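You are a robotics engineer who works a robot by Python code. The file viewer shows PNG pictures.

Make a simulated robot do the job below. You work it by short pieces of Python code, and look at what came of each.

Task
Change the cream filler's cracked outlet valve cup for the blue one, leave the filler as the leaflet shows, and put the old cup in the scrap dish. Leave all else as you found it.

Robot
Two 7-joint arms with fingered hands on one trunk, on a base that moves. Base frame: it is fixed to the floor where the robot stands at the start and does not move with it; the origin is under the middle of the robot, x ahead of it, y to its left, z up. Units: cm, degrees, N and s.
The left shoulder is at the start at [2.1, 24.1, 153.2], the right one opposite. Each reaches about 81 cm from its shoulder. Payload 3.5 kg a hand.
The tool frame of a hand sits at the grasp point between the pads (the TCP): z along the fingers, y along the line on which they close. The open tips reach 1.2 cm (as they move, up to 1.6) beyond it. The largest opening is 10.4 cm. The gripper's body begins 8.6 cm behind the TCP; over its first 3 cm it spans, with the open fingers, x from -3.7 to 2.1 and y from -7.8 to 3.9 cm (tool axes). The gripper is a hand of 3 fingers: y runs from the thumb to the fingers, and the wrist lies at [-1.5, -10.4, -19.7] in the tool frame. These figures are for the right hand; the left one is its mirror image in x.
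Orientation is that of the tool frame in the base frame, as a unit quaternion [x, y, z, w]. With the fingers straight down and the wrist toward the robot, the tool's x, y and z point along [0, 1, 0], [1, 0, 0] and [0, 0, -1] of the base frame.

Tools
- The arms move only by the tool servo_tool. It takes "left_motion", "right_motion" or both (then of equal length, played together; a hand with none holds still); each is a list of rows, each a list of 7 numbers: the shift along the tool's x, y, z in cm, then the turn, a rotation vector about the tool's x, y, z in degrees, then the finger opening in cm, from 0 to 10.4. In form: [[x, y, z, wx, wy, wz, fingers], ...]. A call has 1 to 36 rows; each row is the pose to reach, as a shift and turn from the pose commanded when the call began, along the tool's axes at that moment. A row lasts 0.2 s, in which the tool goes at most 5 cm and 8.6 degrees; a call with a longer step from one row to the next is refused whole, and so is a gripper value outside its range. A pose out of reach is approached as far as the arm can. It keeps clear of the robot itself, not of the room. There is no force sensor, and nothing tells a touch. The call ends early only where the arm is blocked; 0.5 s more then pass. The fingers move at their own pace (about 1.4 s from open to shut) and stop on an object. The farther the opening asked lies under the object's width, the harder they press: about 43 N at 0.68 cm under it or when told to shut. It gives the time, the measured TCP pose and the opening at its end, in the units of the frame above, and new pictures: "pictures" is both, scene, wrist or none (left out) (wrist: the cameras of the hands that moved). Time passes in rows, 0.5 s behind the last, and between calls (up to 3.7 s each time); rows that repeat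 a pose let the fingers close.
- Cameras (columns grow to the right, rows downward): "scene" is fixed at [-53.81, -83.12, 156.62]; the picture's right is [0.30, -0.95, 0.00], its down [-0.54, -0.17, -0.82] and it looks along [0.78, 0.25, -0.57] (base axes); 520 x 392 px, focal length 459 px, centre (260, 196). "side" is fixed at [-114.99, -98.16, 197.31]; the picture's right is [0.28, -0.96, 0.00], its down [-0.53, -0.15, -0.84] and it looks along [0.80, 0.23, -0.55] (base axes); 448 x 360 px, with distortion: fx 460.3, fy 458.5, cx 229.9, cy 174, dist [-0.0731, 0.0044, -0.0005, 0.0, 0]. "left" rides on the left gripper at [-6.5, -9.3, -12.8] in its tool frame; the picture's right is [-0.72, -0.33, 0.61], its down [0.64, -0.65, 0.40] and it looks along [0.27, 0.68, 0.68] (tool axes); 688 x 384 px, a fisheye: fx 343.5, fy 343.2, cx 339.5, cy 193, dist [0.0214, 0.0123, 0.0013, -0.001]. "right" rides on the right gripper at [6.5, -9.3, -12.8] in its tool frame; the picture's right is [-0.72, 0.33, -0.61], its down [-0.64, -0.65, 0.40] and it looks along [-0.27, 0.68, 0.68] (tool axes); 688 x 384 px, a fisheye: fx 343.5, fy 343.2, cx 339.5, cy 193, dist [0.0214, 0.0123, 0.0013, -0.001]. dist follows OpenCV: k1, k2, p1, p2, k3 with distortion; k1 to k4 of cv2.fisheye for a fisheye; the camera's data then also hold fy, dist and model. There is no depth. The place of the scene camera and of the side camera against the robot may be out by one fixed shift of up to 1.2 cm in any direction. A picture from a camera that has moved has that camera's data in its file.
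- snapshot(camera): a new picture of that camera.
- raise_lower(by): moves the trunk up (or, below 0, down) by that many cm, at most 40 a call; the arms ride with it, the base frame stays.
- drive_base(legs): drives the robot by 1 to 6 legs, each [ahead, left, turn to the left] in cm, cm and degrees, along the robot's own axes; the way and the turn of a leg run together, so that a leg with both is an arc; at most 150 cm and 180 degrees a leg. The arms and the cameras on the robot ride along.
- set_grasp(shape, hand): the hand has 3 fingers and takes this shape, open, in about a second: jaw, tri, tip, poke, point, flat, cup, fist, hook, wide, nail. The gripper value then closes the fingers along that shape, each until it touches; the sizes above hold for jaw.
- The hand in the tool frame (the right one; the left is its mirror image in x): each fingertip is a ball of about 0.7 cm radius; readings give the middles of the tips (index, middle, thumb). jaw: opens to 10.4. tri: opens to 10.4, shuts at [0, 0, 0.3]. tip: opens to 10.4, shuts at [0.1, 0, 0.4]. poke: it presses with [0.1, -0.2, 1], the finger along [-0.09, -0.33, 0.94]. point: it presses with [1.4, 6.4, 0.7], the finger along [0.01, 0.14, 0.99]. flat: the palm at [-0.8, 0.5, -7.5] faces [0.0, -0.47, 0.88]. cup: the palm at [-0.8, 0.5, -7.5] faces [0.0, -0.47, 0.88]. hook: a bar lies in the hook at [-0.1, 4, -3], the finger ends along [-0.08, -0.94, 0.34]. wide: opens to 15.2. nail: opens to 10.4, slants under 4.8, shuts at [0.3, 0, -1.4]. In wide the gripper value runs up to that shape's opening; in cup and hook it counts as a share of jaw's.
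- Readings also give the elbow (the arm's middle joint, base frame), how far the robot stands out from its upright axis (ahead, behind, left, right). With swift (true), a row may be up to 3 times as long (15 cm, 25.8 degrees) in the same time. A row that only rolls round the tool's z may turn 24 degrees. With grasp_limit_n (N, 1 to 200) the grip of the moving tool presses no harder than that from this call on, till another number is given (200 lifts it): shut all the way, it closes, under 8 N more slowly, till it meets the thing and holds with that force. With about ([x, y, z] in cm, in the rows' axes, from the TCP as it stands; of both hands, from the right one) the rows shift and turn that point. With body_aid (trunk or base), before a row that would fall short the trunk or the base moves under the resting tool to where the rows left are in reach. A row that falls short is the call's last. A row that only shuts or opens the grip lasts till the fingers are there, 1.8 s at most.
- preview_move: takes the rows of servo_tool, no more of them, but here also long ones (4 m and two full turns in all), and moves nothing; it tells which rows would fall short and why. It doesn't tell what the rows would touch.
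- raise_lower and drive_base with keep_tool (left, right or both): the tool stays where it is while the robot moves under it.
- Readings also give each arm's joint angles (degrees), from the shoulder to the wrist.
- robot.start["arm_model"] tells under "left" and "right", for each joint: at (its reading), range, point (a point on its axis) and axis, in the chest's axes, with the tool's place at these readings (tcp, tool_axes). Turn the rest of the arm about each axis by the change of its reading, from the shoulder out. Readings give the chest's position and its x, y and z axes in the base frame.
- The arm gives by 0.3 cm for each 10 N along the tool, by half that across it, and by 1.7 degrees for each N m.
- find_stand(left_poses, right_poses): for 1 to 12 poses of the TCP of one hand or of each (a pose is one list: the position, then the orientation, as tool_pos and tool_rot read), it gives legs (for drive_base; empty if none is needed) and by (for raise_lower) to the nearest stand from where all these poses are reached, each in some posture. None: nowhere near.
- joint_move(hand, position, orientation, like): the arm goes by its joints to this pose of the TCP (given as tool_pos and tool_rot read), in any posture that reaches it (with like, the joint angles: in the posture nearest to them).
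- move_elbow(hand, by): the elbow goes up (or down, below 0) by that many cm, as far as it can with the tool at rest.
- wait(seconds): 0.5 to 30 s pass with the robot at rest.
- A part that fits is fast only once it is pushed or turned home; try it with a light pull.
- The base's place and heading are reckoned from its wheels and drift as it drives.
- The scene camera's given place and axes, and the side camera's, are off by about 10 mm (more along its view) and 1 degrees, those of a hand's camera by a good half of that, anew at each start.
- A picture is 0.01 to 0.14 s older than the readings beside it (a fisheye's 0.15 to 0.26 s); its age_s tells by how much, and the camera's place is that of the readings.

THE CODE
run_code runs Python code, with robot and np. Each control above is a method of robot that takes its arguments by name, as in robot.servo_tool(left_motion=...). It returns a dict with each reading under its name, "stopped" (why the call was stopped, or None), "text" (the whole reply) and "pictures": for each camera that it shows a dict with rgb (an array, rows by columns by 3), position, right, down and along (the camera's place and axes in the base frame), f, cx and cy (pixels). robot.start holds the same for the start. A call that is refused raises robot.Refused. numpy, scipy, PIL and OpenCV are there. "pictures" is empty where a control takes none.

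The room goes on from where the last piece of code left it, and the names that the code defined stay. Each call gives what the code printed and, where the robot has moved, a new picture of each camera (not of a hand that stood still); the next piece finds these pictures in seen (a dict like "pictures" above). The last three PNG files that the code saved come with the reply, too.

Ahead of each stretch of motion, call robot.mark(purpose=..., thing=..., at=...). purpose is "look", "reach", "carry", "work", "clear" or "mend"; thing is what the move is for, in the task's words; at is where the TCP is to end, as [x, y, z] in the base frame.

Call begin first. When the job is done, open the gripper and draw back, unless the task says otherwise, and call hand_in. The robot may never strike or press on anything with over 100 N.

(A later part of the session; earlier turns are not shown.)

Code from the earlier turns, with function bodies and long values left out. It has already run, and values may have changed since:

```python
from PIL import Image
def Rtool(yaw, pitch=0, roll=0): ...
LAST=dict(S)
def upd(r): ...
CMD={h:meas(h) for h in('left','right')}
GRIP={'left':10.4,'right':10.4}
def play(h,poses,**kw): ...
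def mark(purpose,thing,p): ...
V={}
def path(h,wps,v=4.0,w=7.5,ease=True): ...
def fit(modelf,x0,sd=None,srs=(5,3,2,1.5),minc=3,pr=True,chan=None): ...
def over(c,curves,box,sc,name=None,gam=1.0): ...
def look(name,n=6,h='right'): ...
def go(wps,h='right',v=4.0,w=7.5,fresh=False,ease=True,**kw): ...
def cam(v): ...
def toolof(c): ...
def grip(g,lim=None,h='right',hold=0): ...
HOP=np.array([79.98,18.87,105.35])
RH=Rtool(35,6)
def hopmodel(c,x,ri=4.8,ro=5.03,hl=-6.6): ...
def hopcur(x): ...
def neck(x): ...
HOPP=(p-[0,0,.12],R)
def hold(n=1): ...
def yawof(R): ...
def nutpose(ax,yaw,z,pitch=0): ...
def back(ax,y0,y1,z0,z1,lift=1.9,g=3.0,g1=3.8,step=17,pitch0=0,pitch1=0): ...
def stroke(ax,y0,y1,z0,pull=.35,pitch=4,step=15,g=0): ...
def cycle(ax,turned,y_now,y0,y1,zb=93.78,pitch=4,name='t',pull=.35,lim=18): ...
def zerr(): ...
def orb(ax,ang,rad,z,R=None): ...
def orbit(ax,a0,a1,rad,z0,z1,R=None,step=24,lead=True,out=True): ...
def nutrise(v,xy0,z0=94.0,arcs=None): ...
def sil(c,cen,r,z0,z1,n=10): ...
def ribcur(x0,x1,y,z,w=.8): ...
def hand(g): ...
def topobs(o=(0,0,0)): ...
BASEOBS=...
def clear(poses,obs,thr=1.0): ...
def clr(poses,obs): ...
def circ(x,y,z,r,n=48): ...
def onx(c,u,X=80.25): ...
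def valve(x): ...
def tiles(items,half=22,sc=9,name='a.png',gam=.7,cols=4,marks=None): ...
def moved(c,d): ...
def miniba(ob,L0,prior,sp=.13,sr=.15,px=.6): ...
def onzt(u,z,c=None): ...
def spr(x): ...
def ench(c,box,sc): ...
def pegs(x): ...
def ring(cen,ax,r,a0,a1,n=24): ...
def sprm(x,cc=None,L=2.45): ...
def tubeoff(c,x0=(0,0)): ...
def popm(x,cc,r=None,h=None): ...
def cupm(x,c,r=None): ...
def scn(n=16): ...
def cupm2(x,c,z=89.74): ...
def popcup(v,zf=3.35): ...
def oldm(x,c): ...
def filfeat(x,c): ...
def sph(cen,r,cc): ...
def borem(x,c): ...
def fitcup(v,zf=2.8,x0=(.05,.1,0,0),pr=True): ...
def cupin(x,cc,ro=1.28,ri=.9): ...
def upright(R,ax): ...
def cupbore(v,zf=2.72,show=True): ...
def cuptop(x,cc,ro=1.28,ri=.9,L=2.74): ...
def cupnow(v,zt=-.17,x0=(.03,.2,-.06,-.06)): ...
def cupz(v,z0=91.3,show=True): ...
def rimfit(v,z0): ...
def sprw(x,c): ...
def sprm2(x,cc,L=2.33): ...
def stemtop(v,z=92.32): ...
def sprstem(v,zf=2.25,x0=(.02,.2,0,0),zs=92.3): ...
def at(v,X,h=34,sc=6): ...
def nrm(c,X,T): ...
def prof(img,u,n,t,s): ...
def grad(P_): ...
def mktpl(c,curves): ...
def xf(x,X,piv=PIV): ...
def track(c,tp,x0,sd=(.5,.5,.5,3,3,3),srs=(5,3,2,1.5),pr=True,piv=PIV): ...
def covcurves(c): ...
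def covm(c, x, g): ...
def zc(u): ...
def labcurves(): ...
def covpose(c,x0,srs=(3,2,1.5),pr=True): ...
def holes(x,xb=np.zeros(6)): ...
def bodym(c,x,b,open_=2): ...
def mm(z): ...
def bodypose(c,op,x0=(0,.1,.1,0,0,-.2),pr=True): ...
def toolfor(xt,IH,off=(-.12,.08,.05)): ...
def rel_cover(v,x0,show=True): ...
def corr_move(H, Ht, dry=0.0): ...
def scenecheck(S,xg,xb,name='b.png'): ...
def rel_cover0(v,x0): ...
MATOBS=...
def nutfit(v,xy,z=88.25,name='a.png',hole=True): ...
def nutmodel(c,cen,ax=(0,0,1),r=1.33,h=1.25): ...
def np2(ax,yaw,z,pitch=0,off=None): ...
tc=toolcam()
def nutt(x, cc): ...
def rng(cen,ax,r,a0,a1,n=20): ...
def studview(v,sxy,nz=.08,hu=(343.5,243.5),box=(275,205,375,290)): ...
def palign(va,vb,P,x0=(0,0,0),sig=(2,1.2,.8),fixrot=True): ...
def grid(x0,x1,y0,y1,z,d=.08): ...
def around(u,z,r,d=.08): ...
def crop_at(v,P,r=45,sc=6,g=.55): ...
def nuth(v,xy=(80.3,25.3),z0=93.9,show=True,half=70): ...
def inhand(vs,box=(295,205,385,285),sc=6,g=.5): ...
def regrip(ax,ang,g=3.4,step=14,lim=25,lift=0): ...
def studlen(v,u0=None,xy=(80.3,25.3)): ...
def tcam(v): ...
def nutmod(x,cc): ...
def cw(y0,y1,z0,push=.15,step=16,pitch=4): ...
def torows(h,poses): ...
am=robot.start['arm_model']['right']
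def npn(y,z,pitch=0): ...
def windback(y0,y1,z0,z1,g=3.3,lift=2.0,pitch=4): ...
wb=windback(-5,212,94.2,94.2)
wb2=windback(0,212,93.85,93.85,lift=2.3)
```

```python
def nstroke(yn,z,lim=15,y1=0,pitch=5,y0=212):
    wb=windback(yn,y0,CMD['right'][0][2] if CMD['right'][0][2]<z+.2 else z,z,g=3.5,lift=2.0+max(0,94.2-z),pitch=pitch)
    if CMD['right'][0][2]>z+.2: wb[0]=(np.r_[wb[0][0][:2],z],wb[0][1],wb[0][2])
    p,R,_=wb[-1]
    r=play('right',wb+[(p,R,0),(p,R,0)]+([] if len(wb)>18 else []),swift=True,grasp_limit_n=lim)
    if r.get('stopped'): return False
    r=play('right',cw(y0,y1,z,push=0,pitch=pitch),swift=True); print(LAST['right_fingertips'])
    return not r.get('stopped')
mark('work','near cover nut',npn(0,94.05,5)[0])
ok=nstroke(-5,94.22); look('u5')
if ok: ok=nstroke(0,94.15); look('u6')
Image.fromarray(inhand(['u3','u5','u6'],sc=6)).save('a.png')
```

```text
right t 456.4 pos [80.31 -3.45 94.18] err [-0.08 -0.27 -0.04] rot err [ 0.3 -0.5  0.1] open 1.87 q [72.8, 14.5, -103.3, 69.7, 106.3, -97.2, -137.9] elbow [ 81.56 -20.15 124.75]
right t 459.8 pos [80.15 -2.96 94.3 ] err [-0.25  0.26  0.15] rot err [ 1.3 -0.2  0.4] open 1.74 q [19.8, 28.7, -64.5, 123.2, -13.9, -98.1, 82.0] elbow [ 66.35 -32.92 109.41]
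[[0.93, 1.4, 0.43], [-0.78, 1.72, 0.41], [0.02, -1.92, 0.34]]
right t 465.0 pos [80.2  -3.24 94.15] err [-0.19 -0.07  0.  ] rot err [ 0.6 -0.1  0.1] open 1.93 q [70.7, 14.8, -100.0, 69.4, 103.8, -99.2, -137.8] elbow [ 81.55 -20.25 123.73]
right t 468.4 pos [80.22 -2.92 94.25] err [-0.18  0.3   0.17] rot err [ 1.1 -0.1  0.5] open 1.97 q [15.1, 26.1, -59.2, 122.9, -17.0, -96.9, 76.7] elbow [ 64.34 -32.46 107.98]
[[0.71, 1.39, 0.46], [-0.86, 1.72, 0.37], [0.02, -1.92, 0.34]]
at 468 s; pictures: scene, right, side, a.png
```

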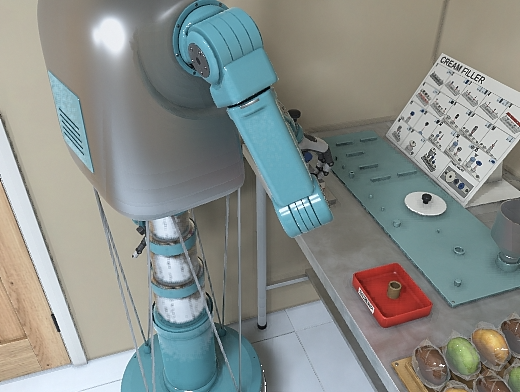

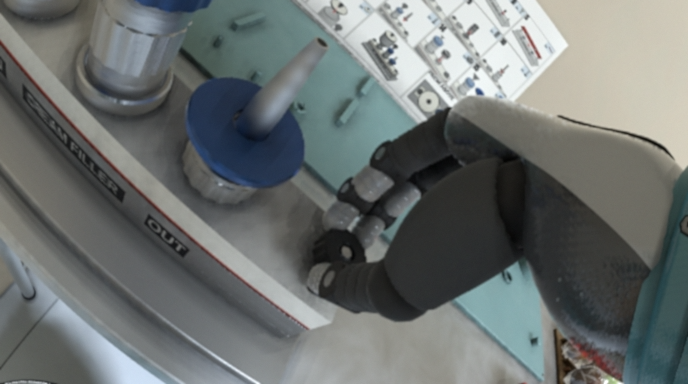

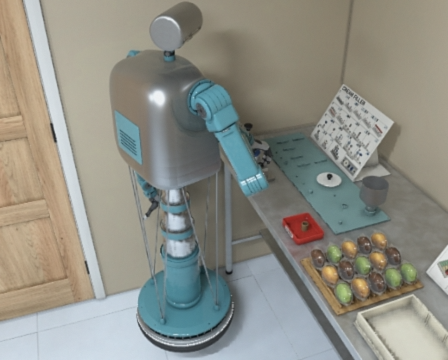

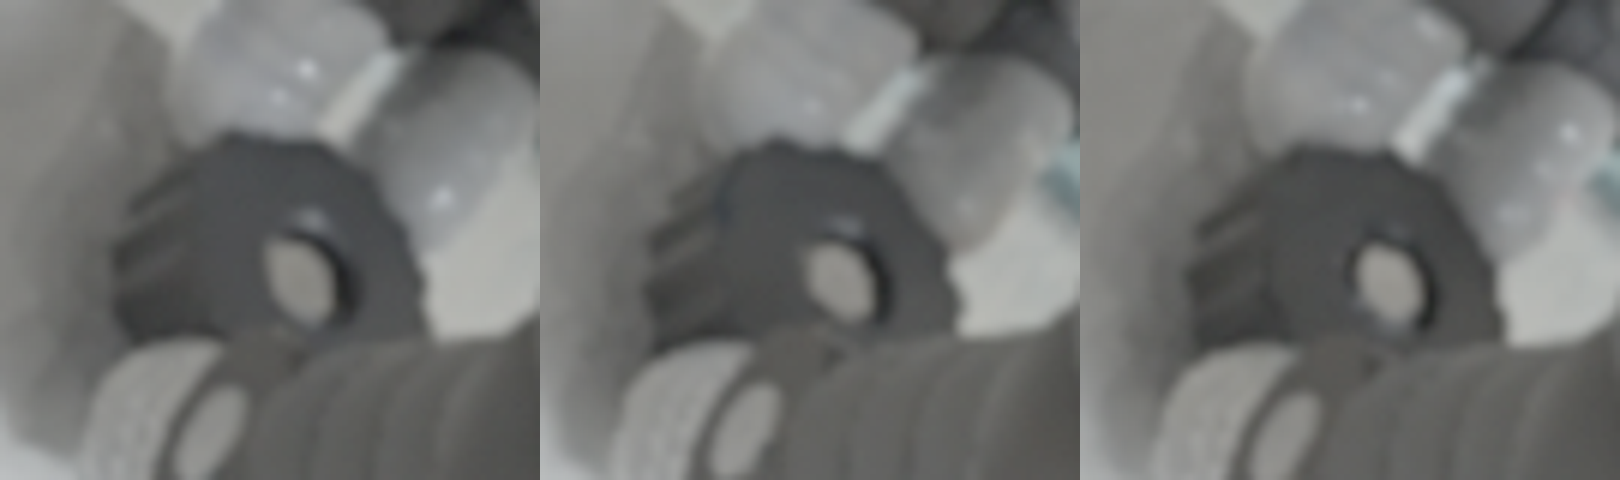

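```python
for i,z in enumerate((94.1,94.03,93.97)):
    ok=nstroke(0,z); look('u%d'%(7+i))
    if not ok: break
Image.fromarray(inhand(['u7','u8','u9'],sc=6)).save('a.png')
for v in('u7','u8','u9','m16','m19'): studlen(v,u0=np.array([346.,250]) if v[0]=='u' else None)
```

```text
right t 473.4 pos [80.18 -3.3  94.28] err [-0.21 -0.13  0.18] rot err [ 0.5 -0.   0.1] open 2.12 q [67.5, 15.1, -94.5, 68.9, 99.5, -102.4, -137.4] elbow [ 81.24 -20.6  122.64]
right t 477.0 pos [80.21 -3.02 94.19] err [-0.19  0.2   0.16] rot err [ 1.  -0.1  0.3] open 2.05 q [13.7, 25.4, -57.8, 122.8, -17.9, -96.4, 75.2] elbow [ 64.01 -32.3  108.  ]
[[0.93, 1.41, 0.24], [-0.85, 1.67, 0.38], [0.23, -1.91, 0.28]]
right t 481.8 pos [80.31 -3.21 94.26] err [-0.08 -0.04  0.23] rot err [ 0.3 -0.1  0.3] open 2.07 q [66.7, 14.9, -92.8, 68.7, 98.0, -103.6, -137.3] elbow [ 80.65 -20.5  122.03]
right t 485.3 pos [80.01 -2.9  94.11] err [-0.39  0.32  0.15] rot err [ 0.9 -0.2  0.3] open 1.97 q [12.6, 24.7, -56.6, 122.9, -18.8, -96.2, 73.9] elbow [ 63.29 -31.81 107.52]
[[0.83, 1.59, 0.34], [-0.94, 1.66, 0.39], [0.1, -1.79, 0.28]]
right t 490.2 pos [80.35 -3.46 94.13] err [-0.04 -0.29  0.16] rot err [ 0.5 -0.4  0.1] open 2.06 q [67.1, 15.6, -93.5, 69.8, 98.5, -102.9, -136.9] elbow [ 81.17 -21.1  122.32]
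right t 493.7 pos [80.16 -2.79 94.06] err [-0.24  0.43  0.16] rot err [ 1.3 -0.1  0.5] open 1.73 q [11.6, 24.1, -55.4, 122.6, -19.2, -95.2, 73.0] elbow [ 62.74 -32.22 107.58]
[[0.89, 1.3, 0.43], [-0.88, 1.56, 0.35], [0.14, -1.98, 0.29]]
u7 len 0.856 wid 0.725 k 0.94 diff*k 0.123
u8 len 1.0 wid 0.819 k 0.93 diff*k 0.169
u9 len 1.102 wid 0.836 k 0.94 diff*k 0.251
m16 len 1.118 wid 0.829 k 1.08 diff*k 0.312
m19 len 1.11 wid 0.848 k 1.09 diff*k 0.284
at 494 s; pictures: scene, side, a.png
```

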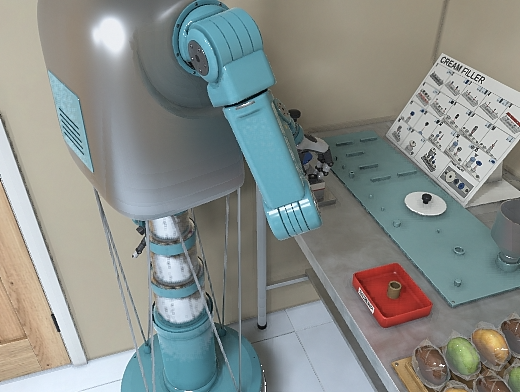

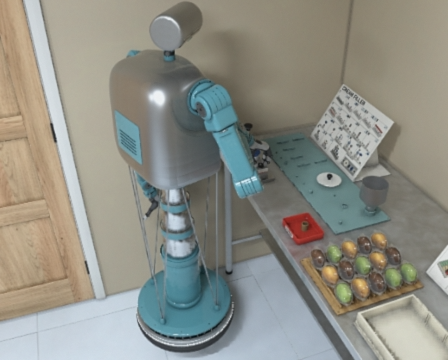

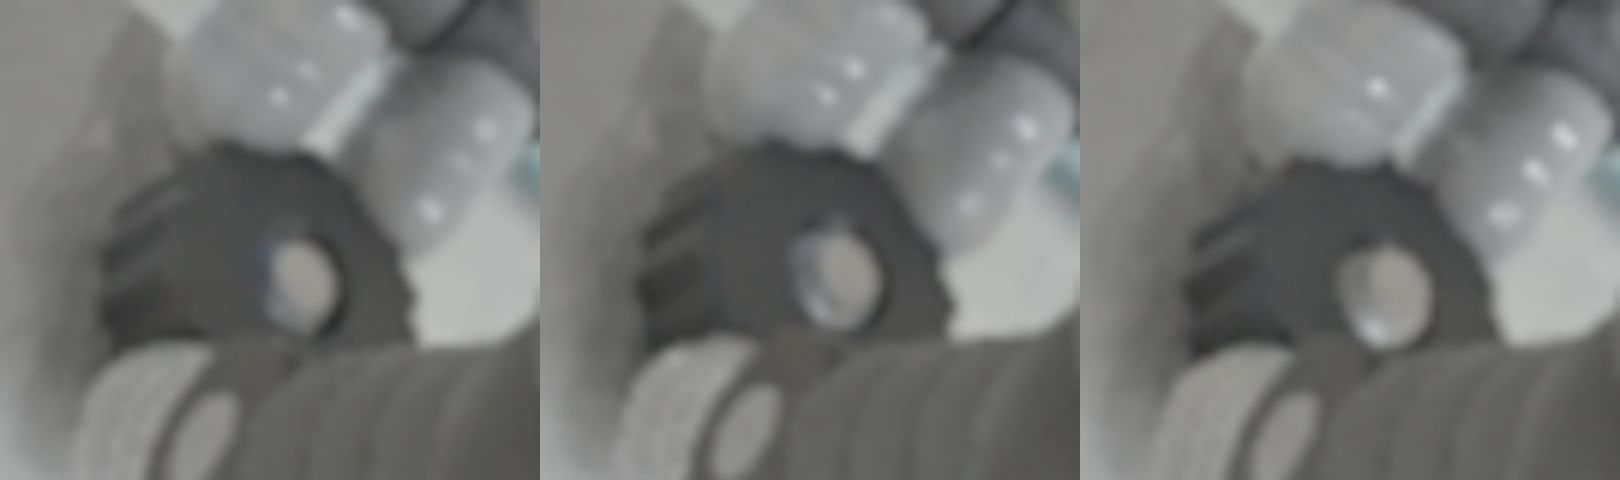

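```python
z=93.93
wb=windback(0,212,CMD['right'][0][2],z,g=3.5,lift=2.27,pitch=5); p,R,_=wb[-1]
r=play('right',wb+[(p,R,0),(p,R,0)],swift=True,grasp_limit_n=25); look('u10'); print(LAST['right_fingertips'])
if not r.get('stopped'):
    play('right',cw(212,0,z,push=0,pitch=5,step=14),swift=True); look('u11'); print(LAST['right_fingertips'])
    Image.fromarray(inhand(['u10','u11'],sc=8)).save('a.png'); studlen('u11',u0=np.array([346.,250]))
```

```text
right t 498.9 pos [80.46 -3.27 93.95] err [ 0.07 -0.1   0.02] rot err [ 0.4 -0.3  0.1] open 2.09 q [65.6, 15.0, -91.2, 68.7, 96.5, -104.3, -137.2] elbow [ 80.32 -20.56 121.56]
[[0.95, 1.47, 0.3], [-0.9, 1.84, 0.45], [0.06, -1.64, 0.22]]
right t 502.7 pos [79.94 -2.62 94.13] err [-0.46  0.6   0.27] rot err [ 1.3 -0.   0.6] open 1.9 q [9.9, 23.2, -54.0, 122.6, -20.3, -94.4, 71.5] elbow [ 62.15 -31.94 106.93]
[[0.95, 1.43, 0.29], [-0.79, 1.76, 0.52], [-0.18, -1.68, 0.22]]
u11 len 1.204 wid 0.892 k 0.92 diff*k 0.289
at 503 s; pictures: scene, side, a.png
```

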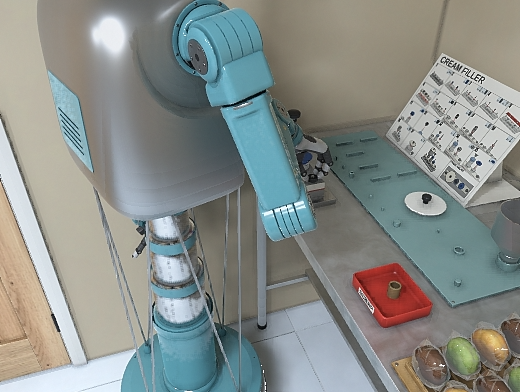

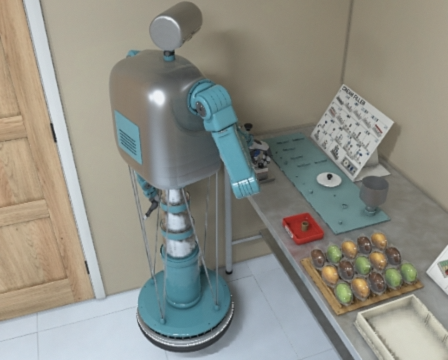

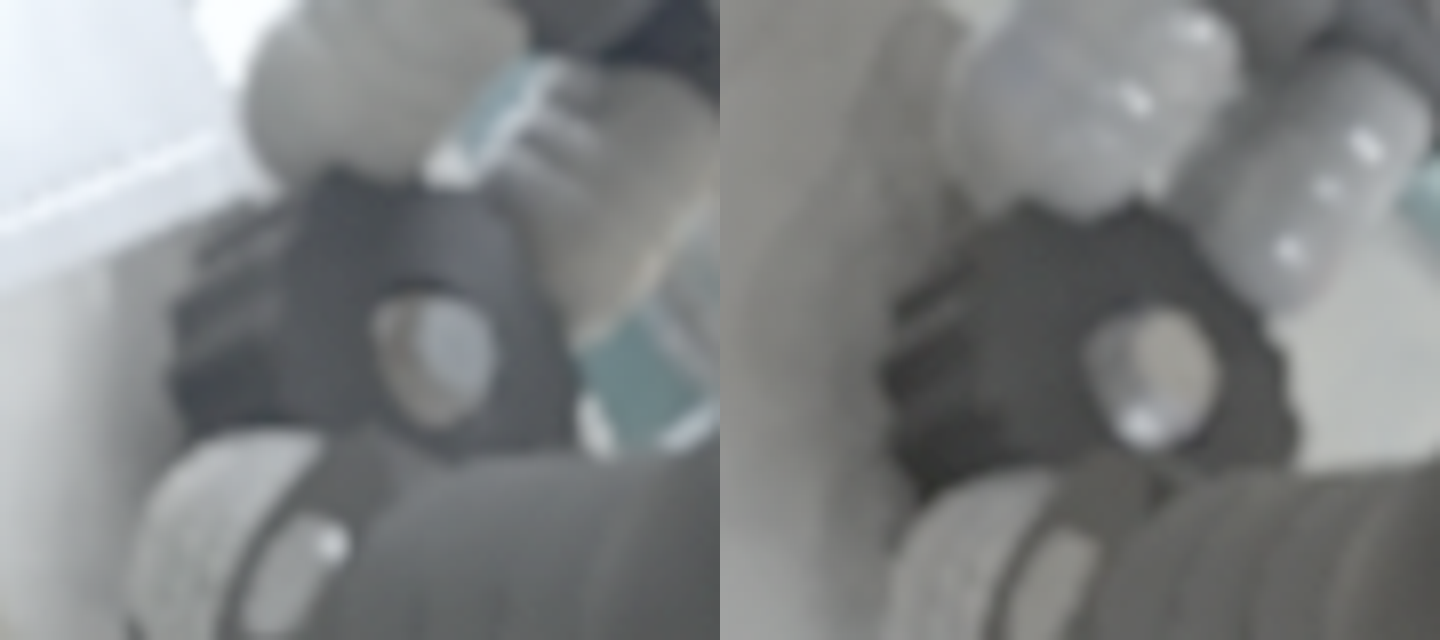

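```python
z=93.88
p,R=CMD['right']
ps=[(p,R,3.5)]+[(*npn(y,z,5),3.5) for y in(12,24,28)]+[(*npn(28,z,5),0)]*3
play('right',ps,swift=True,grasp_limit_n=32); look('u12'); print(LAST['right_fingertips'])
play('right',[(*npn(y,z,5),0) for y in(22,15,8,2,0,0)]); look('u13'); print(LAST['right_fingertips'])
Image.fromarray(inhand(['u11','u12','u13'],sc=6)).save('a.png'); studlen('u13',u0=np.array([346.,250]))
```

```text
right t 505.8 pos [80.2  -3.28 93.93] err [-0.17 -0.03  0.05] rot err [ 0.3 -0.3  0.1] open 1.52 q [13.8, 37.9, -56.0, 126.8, -4.3, -74.1, 57.1] elbow [ 65.27 -37.97 110.9 ]
[[0.89, 1.38, 0.37], [-0.85, 1.31, 0.29], [-0.03, -1.65, 0.31]]
right t 507.5 pos [80.25 -4.01 93.79] err [-0.15 -0.79 -0.09] rot err [ 0.  -0.4 -0.1] open 1.09 q [9.9, 24.1, -54.0, 122.9, -20.7, -95.4, 71.4] elbow [ 62.2  -32.29 107.54]
[[0.42, 1.4, 0.42], [-1.08, 0.15, -0.15], [-0.43, -1.05, 0.06]]
u13 len 0.073 wid 0.052 k 0.91 diff*k 0.018
at 508 s; pictures: scene, right, side, a.png
```

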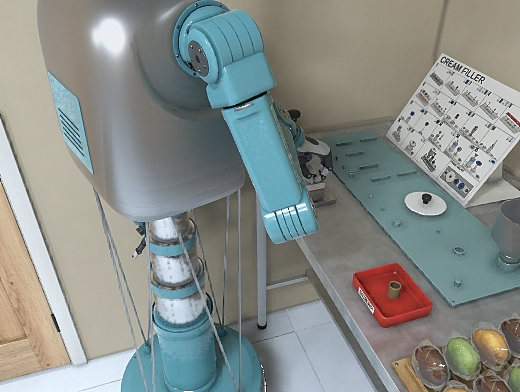

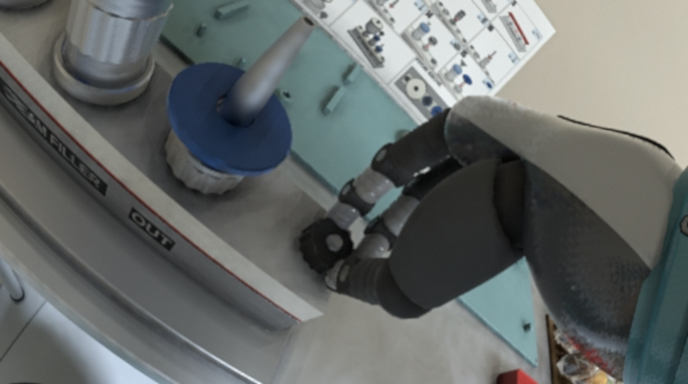

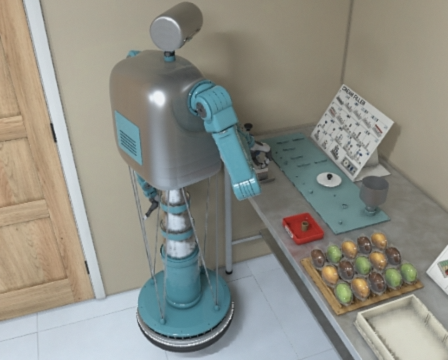

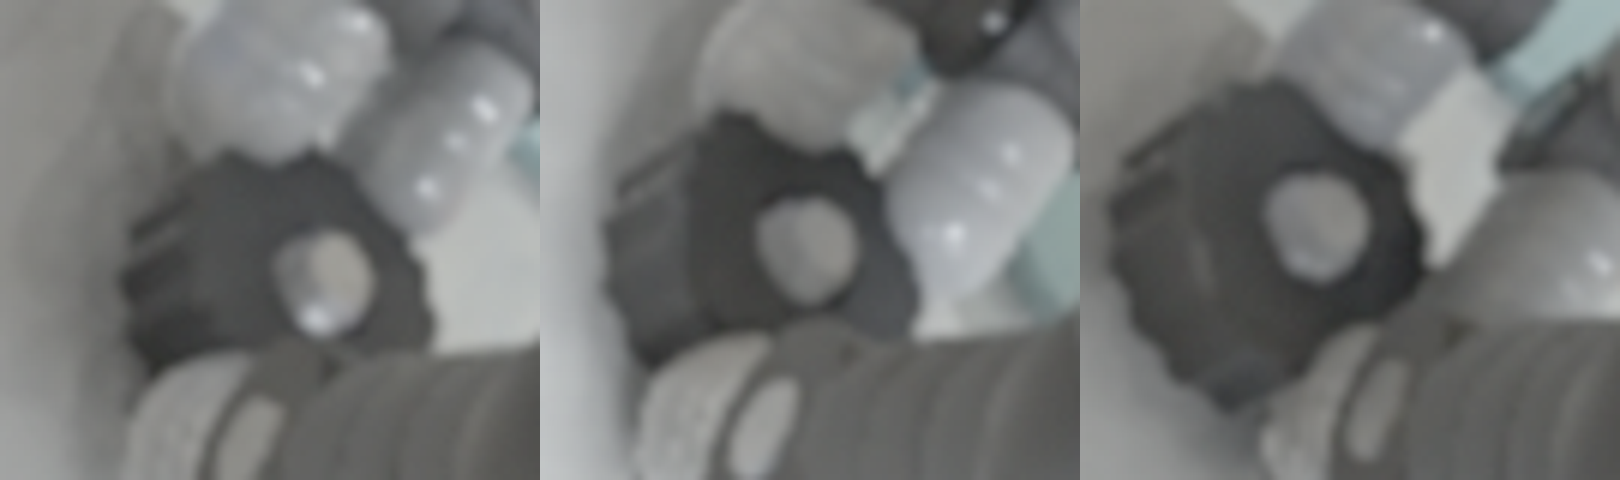

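```python
p,R=CMD['right']
mark('clear','near cover nut',p+[0,0,3])
play('right',[(p+[0,0,.1],R,3.8)]); look('u14')
Image.fromarray(nuth('u14',(80.35,-3.2))).save('a.png')
print(HOP,HOPP,RH.round(3))
print([(k,(V[k]['cmd'][0]).round(2).tolist(),round(V[k]['open'],1)) for k in V if 'cmd' in V[k] and k[0] in 'gh'])
```

```text
right t 508.2 pos [80.28 -3.98 93.86] err [-0.12 -0.76 -0.12] rot err [ 0.  -0.4 -0.1] open 1.56 q [10.0, 24.0, -53.9, 122.8, -20.6, -95.4, 71.4] elbow [ 61.91 -32.09 107.43]
u14 xy [80.49 -3.03] stud above nut 0.249 lat -0.033
[ 79.98  18.87 105.35] (array([110.63533535, -39.87431725,  99.65876665]), array([[ 0.08676239,  0.99431421,  0.06173767],
       [ 0.9960575 , -0.08543076, -0.0238964 ],
       [-0.01848624,  0.06356758, -0.9978063 ]])) [[-0.574  0.815  0.086]
 [ 0.819  0.57   0.06 ]
 [ 0.     0.105 -0.995]]
[('g1', [80.0, 18.8, 110.5], 12.5), ('g2', [79.98, 18.87, 105.35], 9.1), ('g3', [79.98, 18.87, 106.05], 9.1), ('g4', [79.98, 18.87, 106.4], 9.7), ('g5', [79.98, 18.87, 109.0], 9.7), ('h1', [110.6, -39.6, 104.5], 9.7), ('h2', [110.64, -39.87, 102.48], 9.7), ('h3', [110.64, -39.87, 101.38], 9.7), ('h4', [110.64, -39.87, 99.78], 9.7), ('h5', [110.64, -39.87, 99.66], 12.5)]
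at 509 s; pictures: scene, right, side, a.png
```

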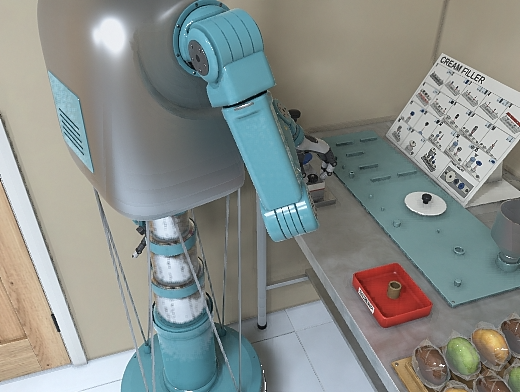

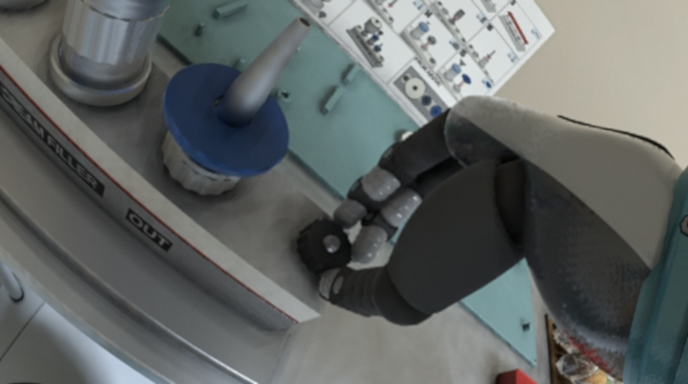

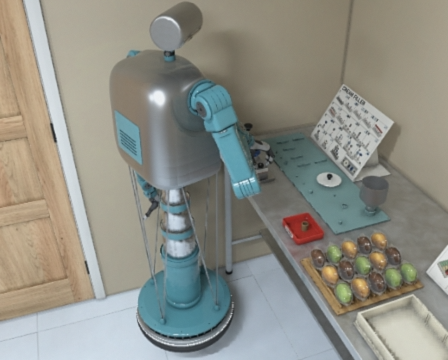

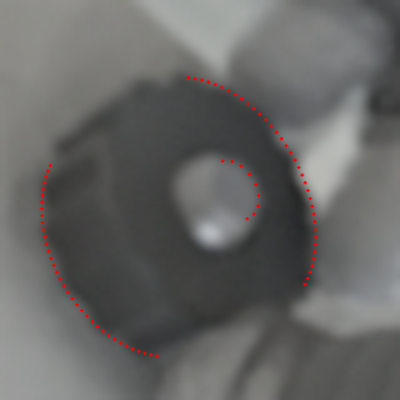

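```python
ims=[]; HX={}
for v,x0 in(('g3',[80.2,19,106.8,0,0]),('g4',[80.2,19,107.2,0,0]),('g5',[80.2,19,110,0,0]),('h3',[110.5,-39.8,102.6,0,0]),('h4',[110.5,-39.8,101,0,0]),('h5',[110.5,-39.8,100.9,0,0])):
    c=cam(v); x=fit(lambda x:hopmodel(c,x),x0,[1,1,1,4,4],srs=(12,8,5,3,2),minc=2); HX[v]=x; p,R=toolof(c)
    print(v,'neck',neck(x).round(2),'rim in tool',(R.T@(x[:3]-p)).round(2),'axis in tool',(R.T@(neck(x)-x[:3])/13.9).round(3),V[v]['tips'].tolist())
    ims.append(over(c,[k[1] for k in hopmodel(c,x)]+hopcur(x),np.array([100,40,560,384]),1.3,None,.7))
Image.fromarray(np.vstack([np.hstack(ims[:3]),np.hstack(ims[3:])])).save('a.png')
s_=np.asarray(scn(8)).astype(np.uint8); Image.fromarray(s_).crop((440,170,520,290)).resize((640,960),Image.BICUBIC).save('c.png')
```

```text
  fit [ 80.048  18.871 106.797   1.002  -0.982] n 71 of 74 med px 0.12
g3 neck [80.29 19.11 92.9 ] rim in tool [-0.19  0.02 -1.05] axis in tool [ 0.005 -0.071  0.997] [[0.59, 5.2, 0.36], [-1.12, 5.25, 0.42], [-0.05, -5.67, 0.26]]
  fit [ 80.076  18.672 107.475   2.256  -1.335] n 71 of 74 med px 0.16
g4 neck [80.4  19.22 93.59] rim in tool [-0.2   0.01 -1.05] axis in tool [ 0.018 -0.059  0.998] [[0.63, 5.18, 0.3], [-1.12, 5.25, 0.42], [-0.01, -5.76, 0.17]]
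  fit [ 79.857  18.717 110.227   3.192  -2.996] n 62 of 74 med px 0.21
g5 neck [80.58 19.49 96.37] rim in tool [-0.17 -0.14 -1.06] axis in tool [ 0.015 -0.03   0.999] [[0.63, 5.18, 0.3], [-1.12, 5.25, 0.42], [-0.01, -5.76, 0.17]]
  fit [110.294 -39.986 102.634   0.478  -2.803] n 63 of 74 med px 0.28
h3 neck [110.97 -39.87  88.75] rim in tool [-0.16 -0.23 -1.21] axis in tool [ 0.033 -0.015  0.999] [[0.63, 5.18, 0.3], [-1.12, 5.25, 0.42], [-0.01, -5.76, 0.17]]
  fit [ 1.10213e+02 -3.98930e+01  1.01087e+02  1.06000e-01 -3.00400e+00] n 64 of 74 med px 0.22
h4 neck [110.94 -39.87  87.21] rim in tool [-0.16 -0.22 -1.18] axis in tool [ 0.027 -0.013  1.   ] [[0.63, 5.18, 0.3], [-1.12, 5.25, 0.42], [-0.01, -5.76, 0.17]]
  fit [110.46  -39.789 101.126   0.14   -0.655] n 70 of 74 med px 0.28
h5 neck [110.62 -39.75  87.23] rim in tool [ 0.01  0.1  -1.52] axis in tool [ 0.025 -0.05   0.998] [[0.56, 6.9, -0.43], [-1.14, 6.9, -0.28], [0.09, -6.99, -0.43]]
at 509 s; pictures: a.png, c.png
```

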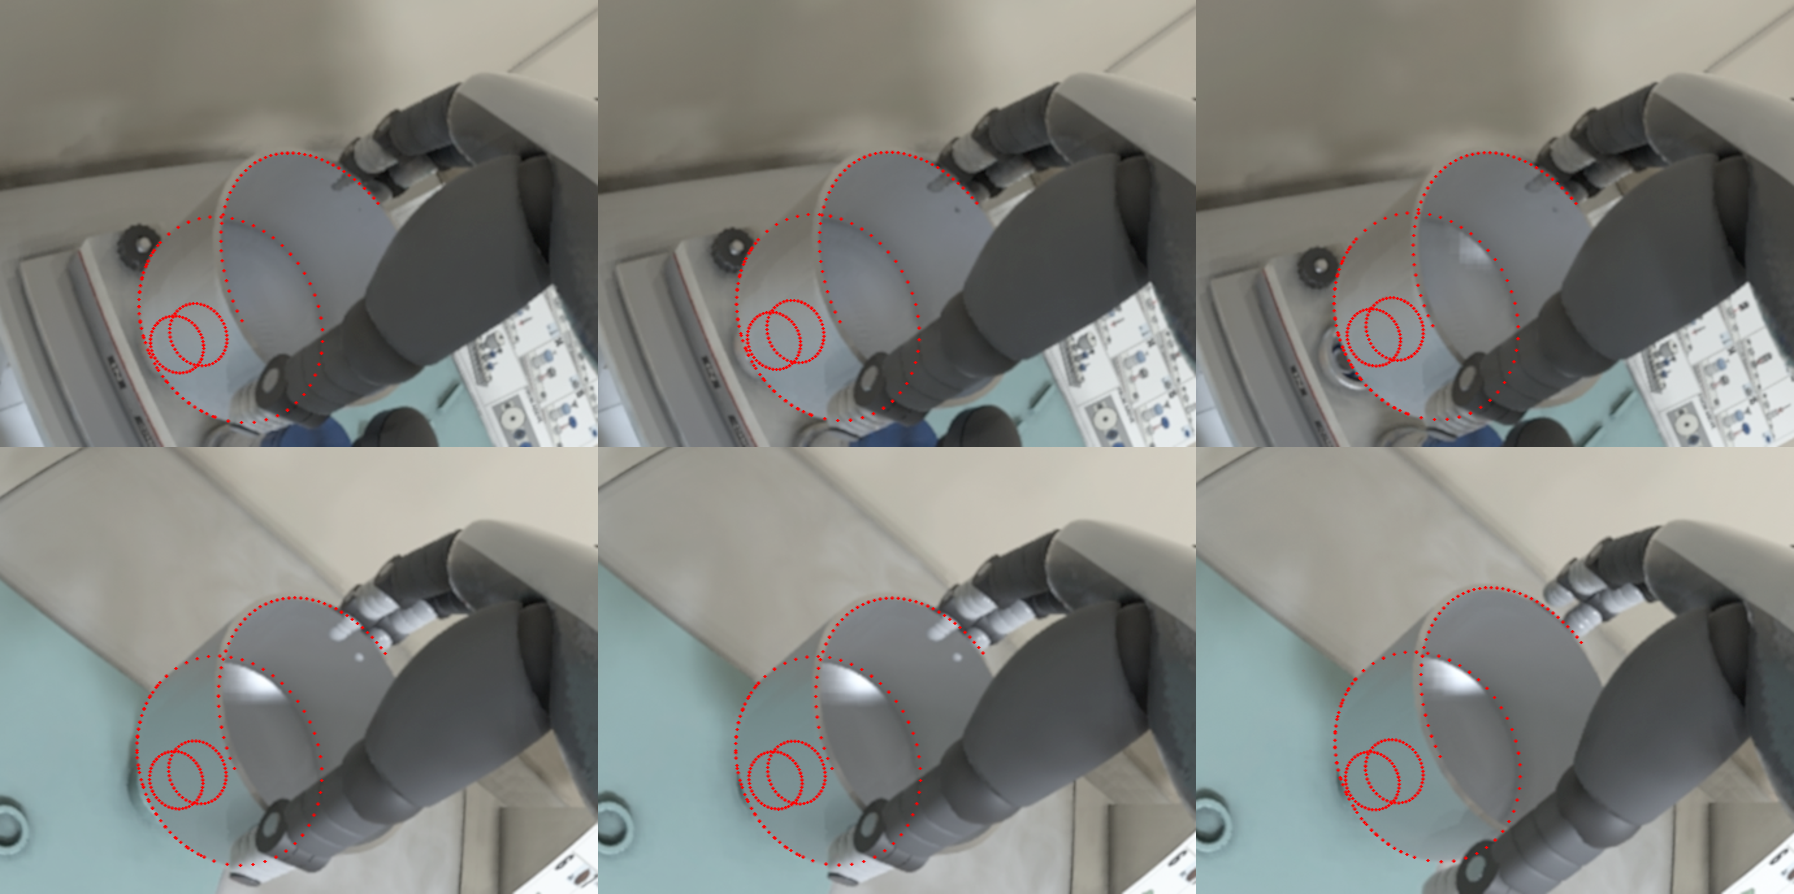

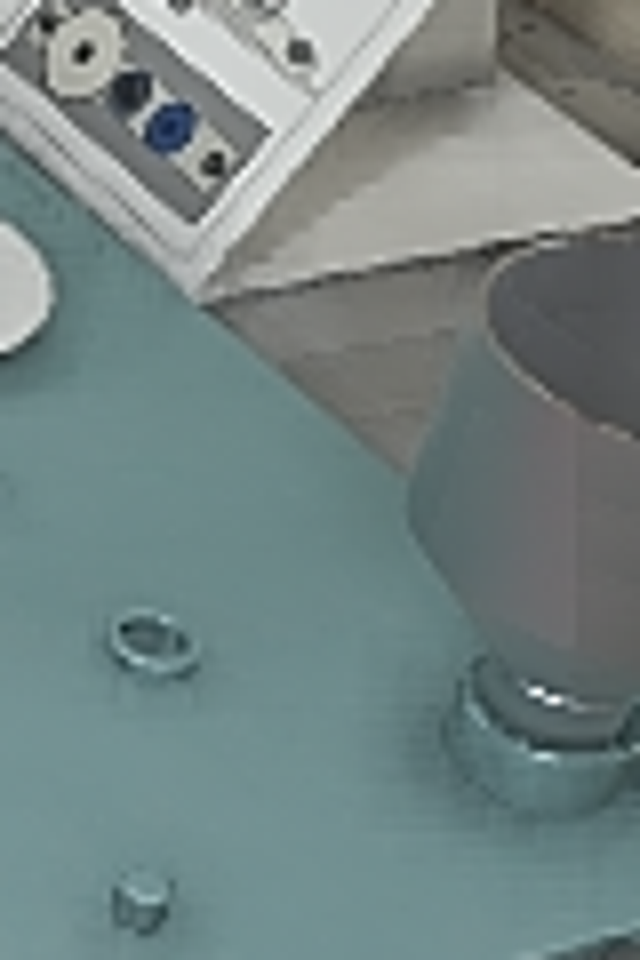

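```python
RHP=Rtool(-5,6); rimc=HOPP[0]+HOPP[1]@np.array([.01,.1,-1.52]); HPK=rimc-RHP@np.array([-.17,.02,-1.42]); print(rimc,HPK)
p,R=CMD['right']
w=[(p+[0,0,2.5],R,3.8,1.8),([84,-9,100],Rtool(0,5),6),([102,-33,106],RHP,10),(HPK+[0,0,4.6],RHP,10.4)]
ps=path('right',w); clear(ps[2:],topobs()+BASEOBS+MATOBS,2.0)
t=robot.preview_move(right_motion=torows('right',ps))['text']; print(t[:100])
if t.startswith('every row'):
    mark('reach','hopper',HPK)
    go(w)
    upd(robot.set_grasp(shape='wide',hand='right')); GRIP['right']=15.2; print(LAST['right_fingertips'],LAST['right_opening'])
    c=look('w1'); x=fit(lambda x:hopmodel(c,x),HX['h5'],[1,1,.3,2,2],srs=(12,8,5,3,2),minc=2); p,R=toolof(c)
    print('neck',neck(x).round(2),'rim - tcp',(x[:3]-p).round(2),'wanted',(rimc-CMD['right'][0]).round(2))
    over(c,[k[1] for k in hopmodel(c,x)]+hopcur(x),np.array([100,40,560,384]),2.5,'a.png',.7)
```

```text
[110.64179314 -39.83657722 101.18160413] [110.78466046 -39.67842712  99.76729247]
clearance {'hopper': (1.57, 14, [0.0, -6.0, 0.3])} rows 15
every row is in reach
right fingertips at the last pose, as now bent (base frame): [[35.3, -114.7, 1
right t 512.2 pos [110.61 -39.84 103.99] err [-0.17 -0.16 -0.38] rot err [ 0.6 -0.   0.3] open 9.79 q [27.4, 58.8, -16.0, 76.9, 43.8, -54.5, 24.6] elbow [ 70.43 -45.6  121.48]
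[[0.63, 8.05, -1.3], [-1.13, 8.21, -1.21], [-0.09, -8.32, -1.41]] 15.07
  fit [ 1.10530e+02 -3.99220e+01  1.00787e+02  1.85000e-01  1.10000e-02] n 74 of 74 med px 0.1
neck [110.53 -39.88  86.89] rim - tcp [-0.18 -0.06 -3.3 ] wanted [-0.14 -0.16 -3.19]
at 513 s; pictures: scene, right, side, a.png
```

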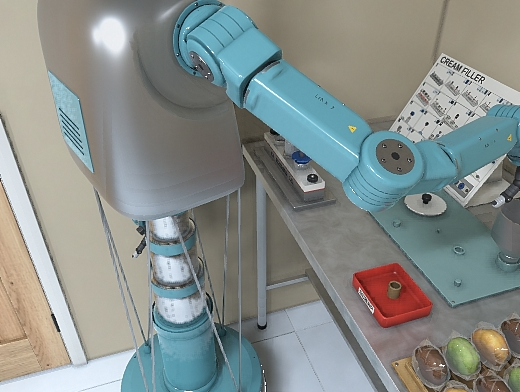

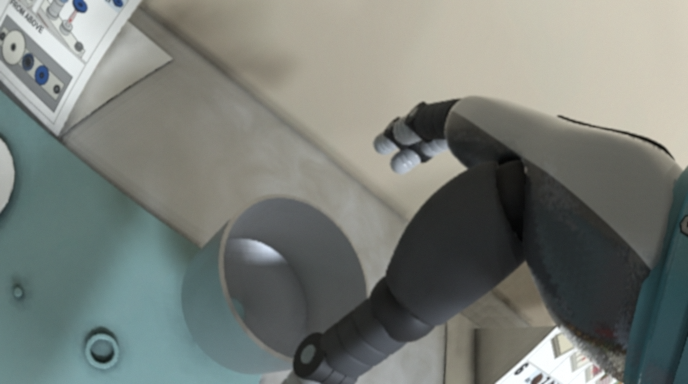

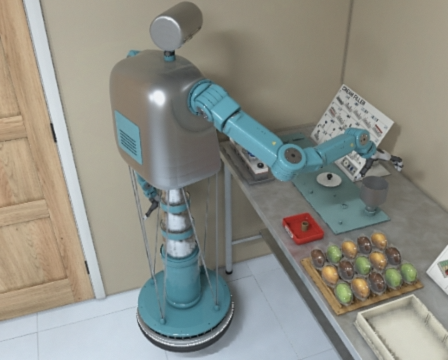

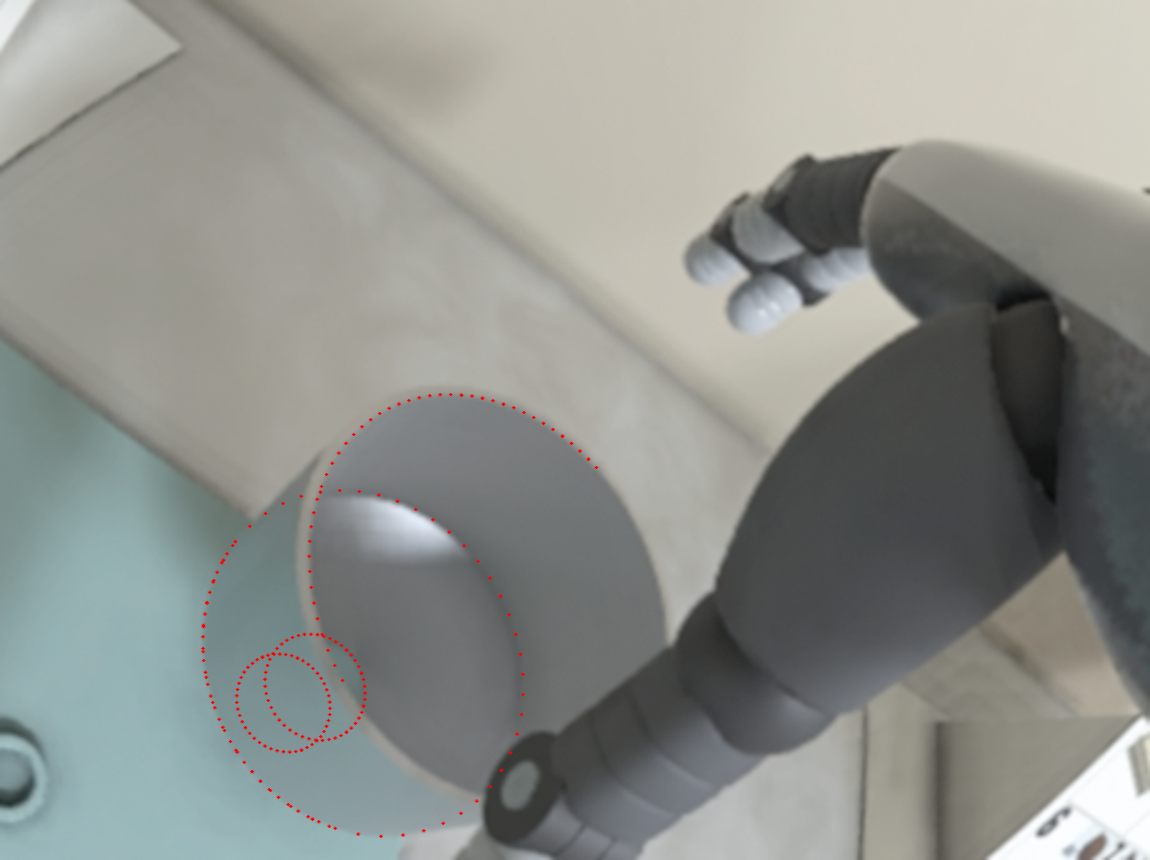

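```python
pk=HPK+[-.04,.08,-.12]
go([(pk+[0,0,2],RHP,12.6,1.2),(pk,RHP,11.8,1.2)])
grip(8.5,22,hold=2); print(LAST['right_fingertips'],LAST['right_opening'])
def hfit(v,x0,srs=(12,8,5,3,2),show=True):
    c=cam(v); x=fit(lambda x:hopmodel(c,x),x0,[1,1,1,4,4],srs=srs,minc=2); p,R=toolof(c); HX[v]=x
    print(v,'neck',neck(x).round(2),'rim in tool',(R.T@(x[:3]-p)).round(2),'axis in tool',(R.T@(neck(x)-x[:3])/13.9).round(3),'neck in tool',(R.T@(neck(x)-p)).round(2))
    if show: over(c,[k[1] for k in hopmodel(c,x)]+hopcur(x),np.array([100,40,560,384]),2.5,'a.png',.7)
    return x
look('w2'); x=hfit('w2',HX['h5'])
```

```text
right t 515.0 pos [110.85 -39.49  99.53] err [ 0.1   0.11 -0.12] rot err [ 0.4 -0.1  0.3] open 11.75 q [26.0, 54.9, -17.2, 71.7, 41.1, -48.7, 23.8] elbow [ 70.74 -43.99 119.95]
right t 516.5 pos [110.87 -39.39  99.47] err [ 0.12  0.21 -0.18] rot err [ 0.6 -0.3  0.3] open 9.65 q [26.0, 55.0, -17.2, 71.9, 41.1, -48.6, 23.8] elbow [ 70.74 -43.99 119.95]
[[0.63, 5.77, 0.29], [-1.04, 5.63, 0.4], [-0.04, -5.41, 0.29]] 9.65
  fit [111.153 -39.733 100.833  -0.326   0.751] n 61 of 74 med px 0.26
w2 neck [110.97 -39.81  86.93] rim in tool [-0.2   0.35 -1.26] axis in tool [-0.018 -0.121  0.992] neck in tool [-0.44 -1.33 12.54]
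at 517 s; pictures: scene, right, side, a.png
```

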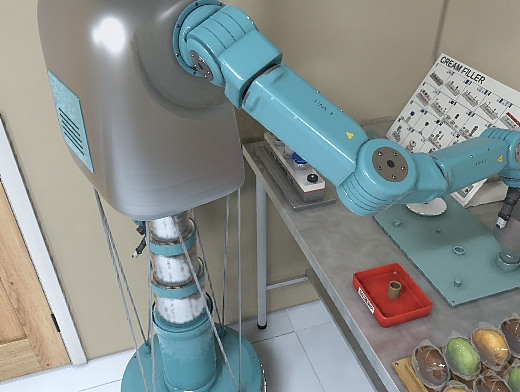

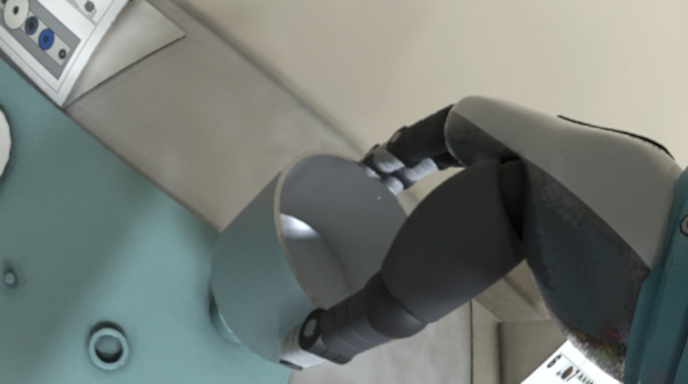

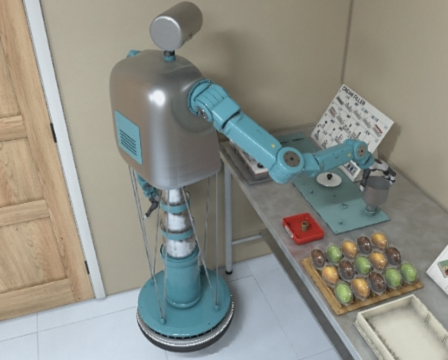

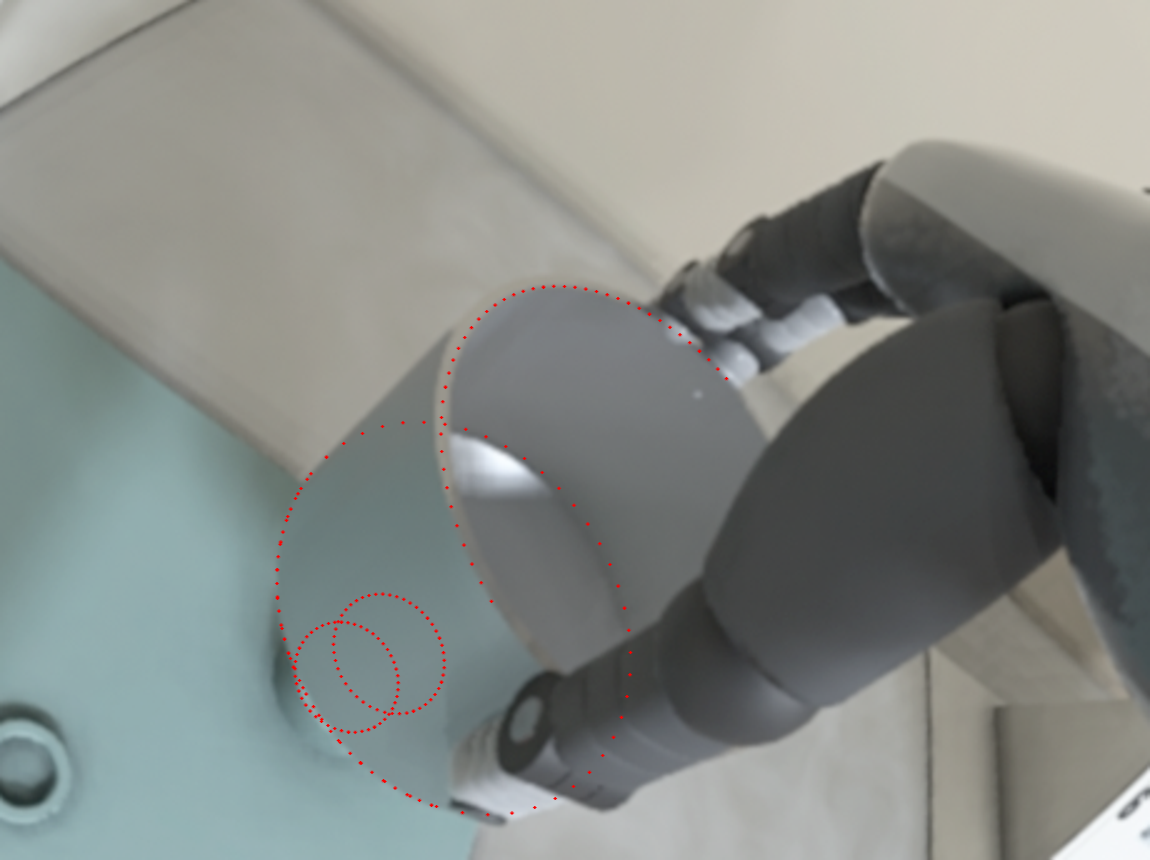

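```python
ph=np.array([80.0,19.1,108.4])
w=[(pk+[0,0,1.2],RHP,8.5,.8),(pk+[0,0,3.6],RHP,8.5,1.5),([108,-33,107.5],Rtool(0,6),8.5),([102,-10,109],Rtool(15,6),8.5),([91,17.5,109.3],Rtool(33,6),8.5),([84,19.4,109],RH,8.5,2.5),(ph,RH,8.5,1.5)]
ps=path('right',w,v=3.5); 
t=robot.preview_move(right_motion=torows('right',ps))['text']; print(t[:100],len(ps))
if t.startswith('every row'):
    mark('carry','hopper',ph)
    play('right',ps); print(LAST['right_fingertips'],LAST['right_opening'])
    look('w3'); x=hfit('w3',[80.1,19.2,109.7,0,0])
    s_=np.asarray(scn(10)).astype(np.uint8); SW3=s_; Image.fromarray(s_).crop((245,85,335,175)).resize((990,990),Image.BICUBIC).save('c.png')
```

```text
every row is in reach
right fingertips at the last pose, as now bent (base frame): [[68.1, -54.5, 10 30
right t 522.7 pos [ 79.83  18.98 108.63] err [-0.17 -0.12  0.23] rot err [ 0.4 -0.3  0.1] open 9.44 q [45.4, -1.2, -62.8, 106.6, 5.5, -97.7, 51.8] elbow [ 73.16 -14.31 114.32]
[[0.64, 5.62, 0.31], [-1.02, 5.38, 0.5], [0.1, -5.52, 0.31]] 9.44
  fit [ 80.079  18.821 109.801  -1.767   0.65 ] n 67 of 74 med px 0.34
w3 neck [79.92 18.39 95.91] rim in tool [-0.17  0.23 -1.13] axis in tool [-0.022 -0.139  0.99 ] neck in tool [-0.48 -1.71 12.63]
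at 523 s; pictures: scene, right, side, a.png, c.png
```

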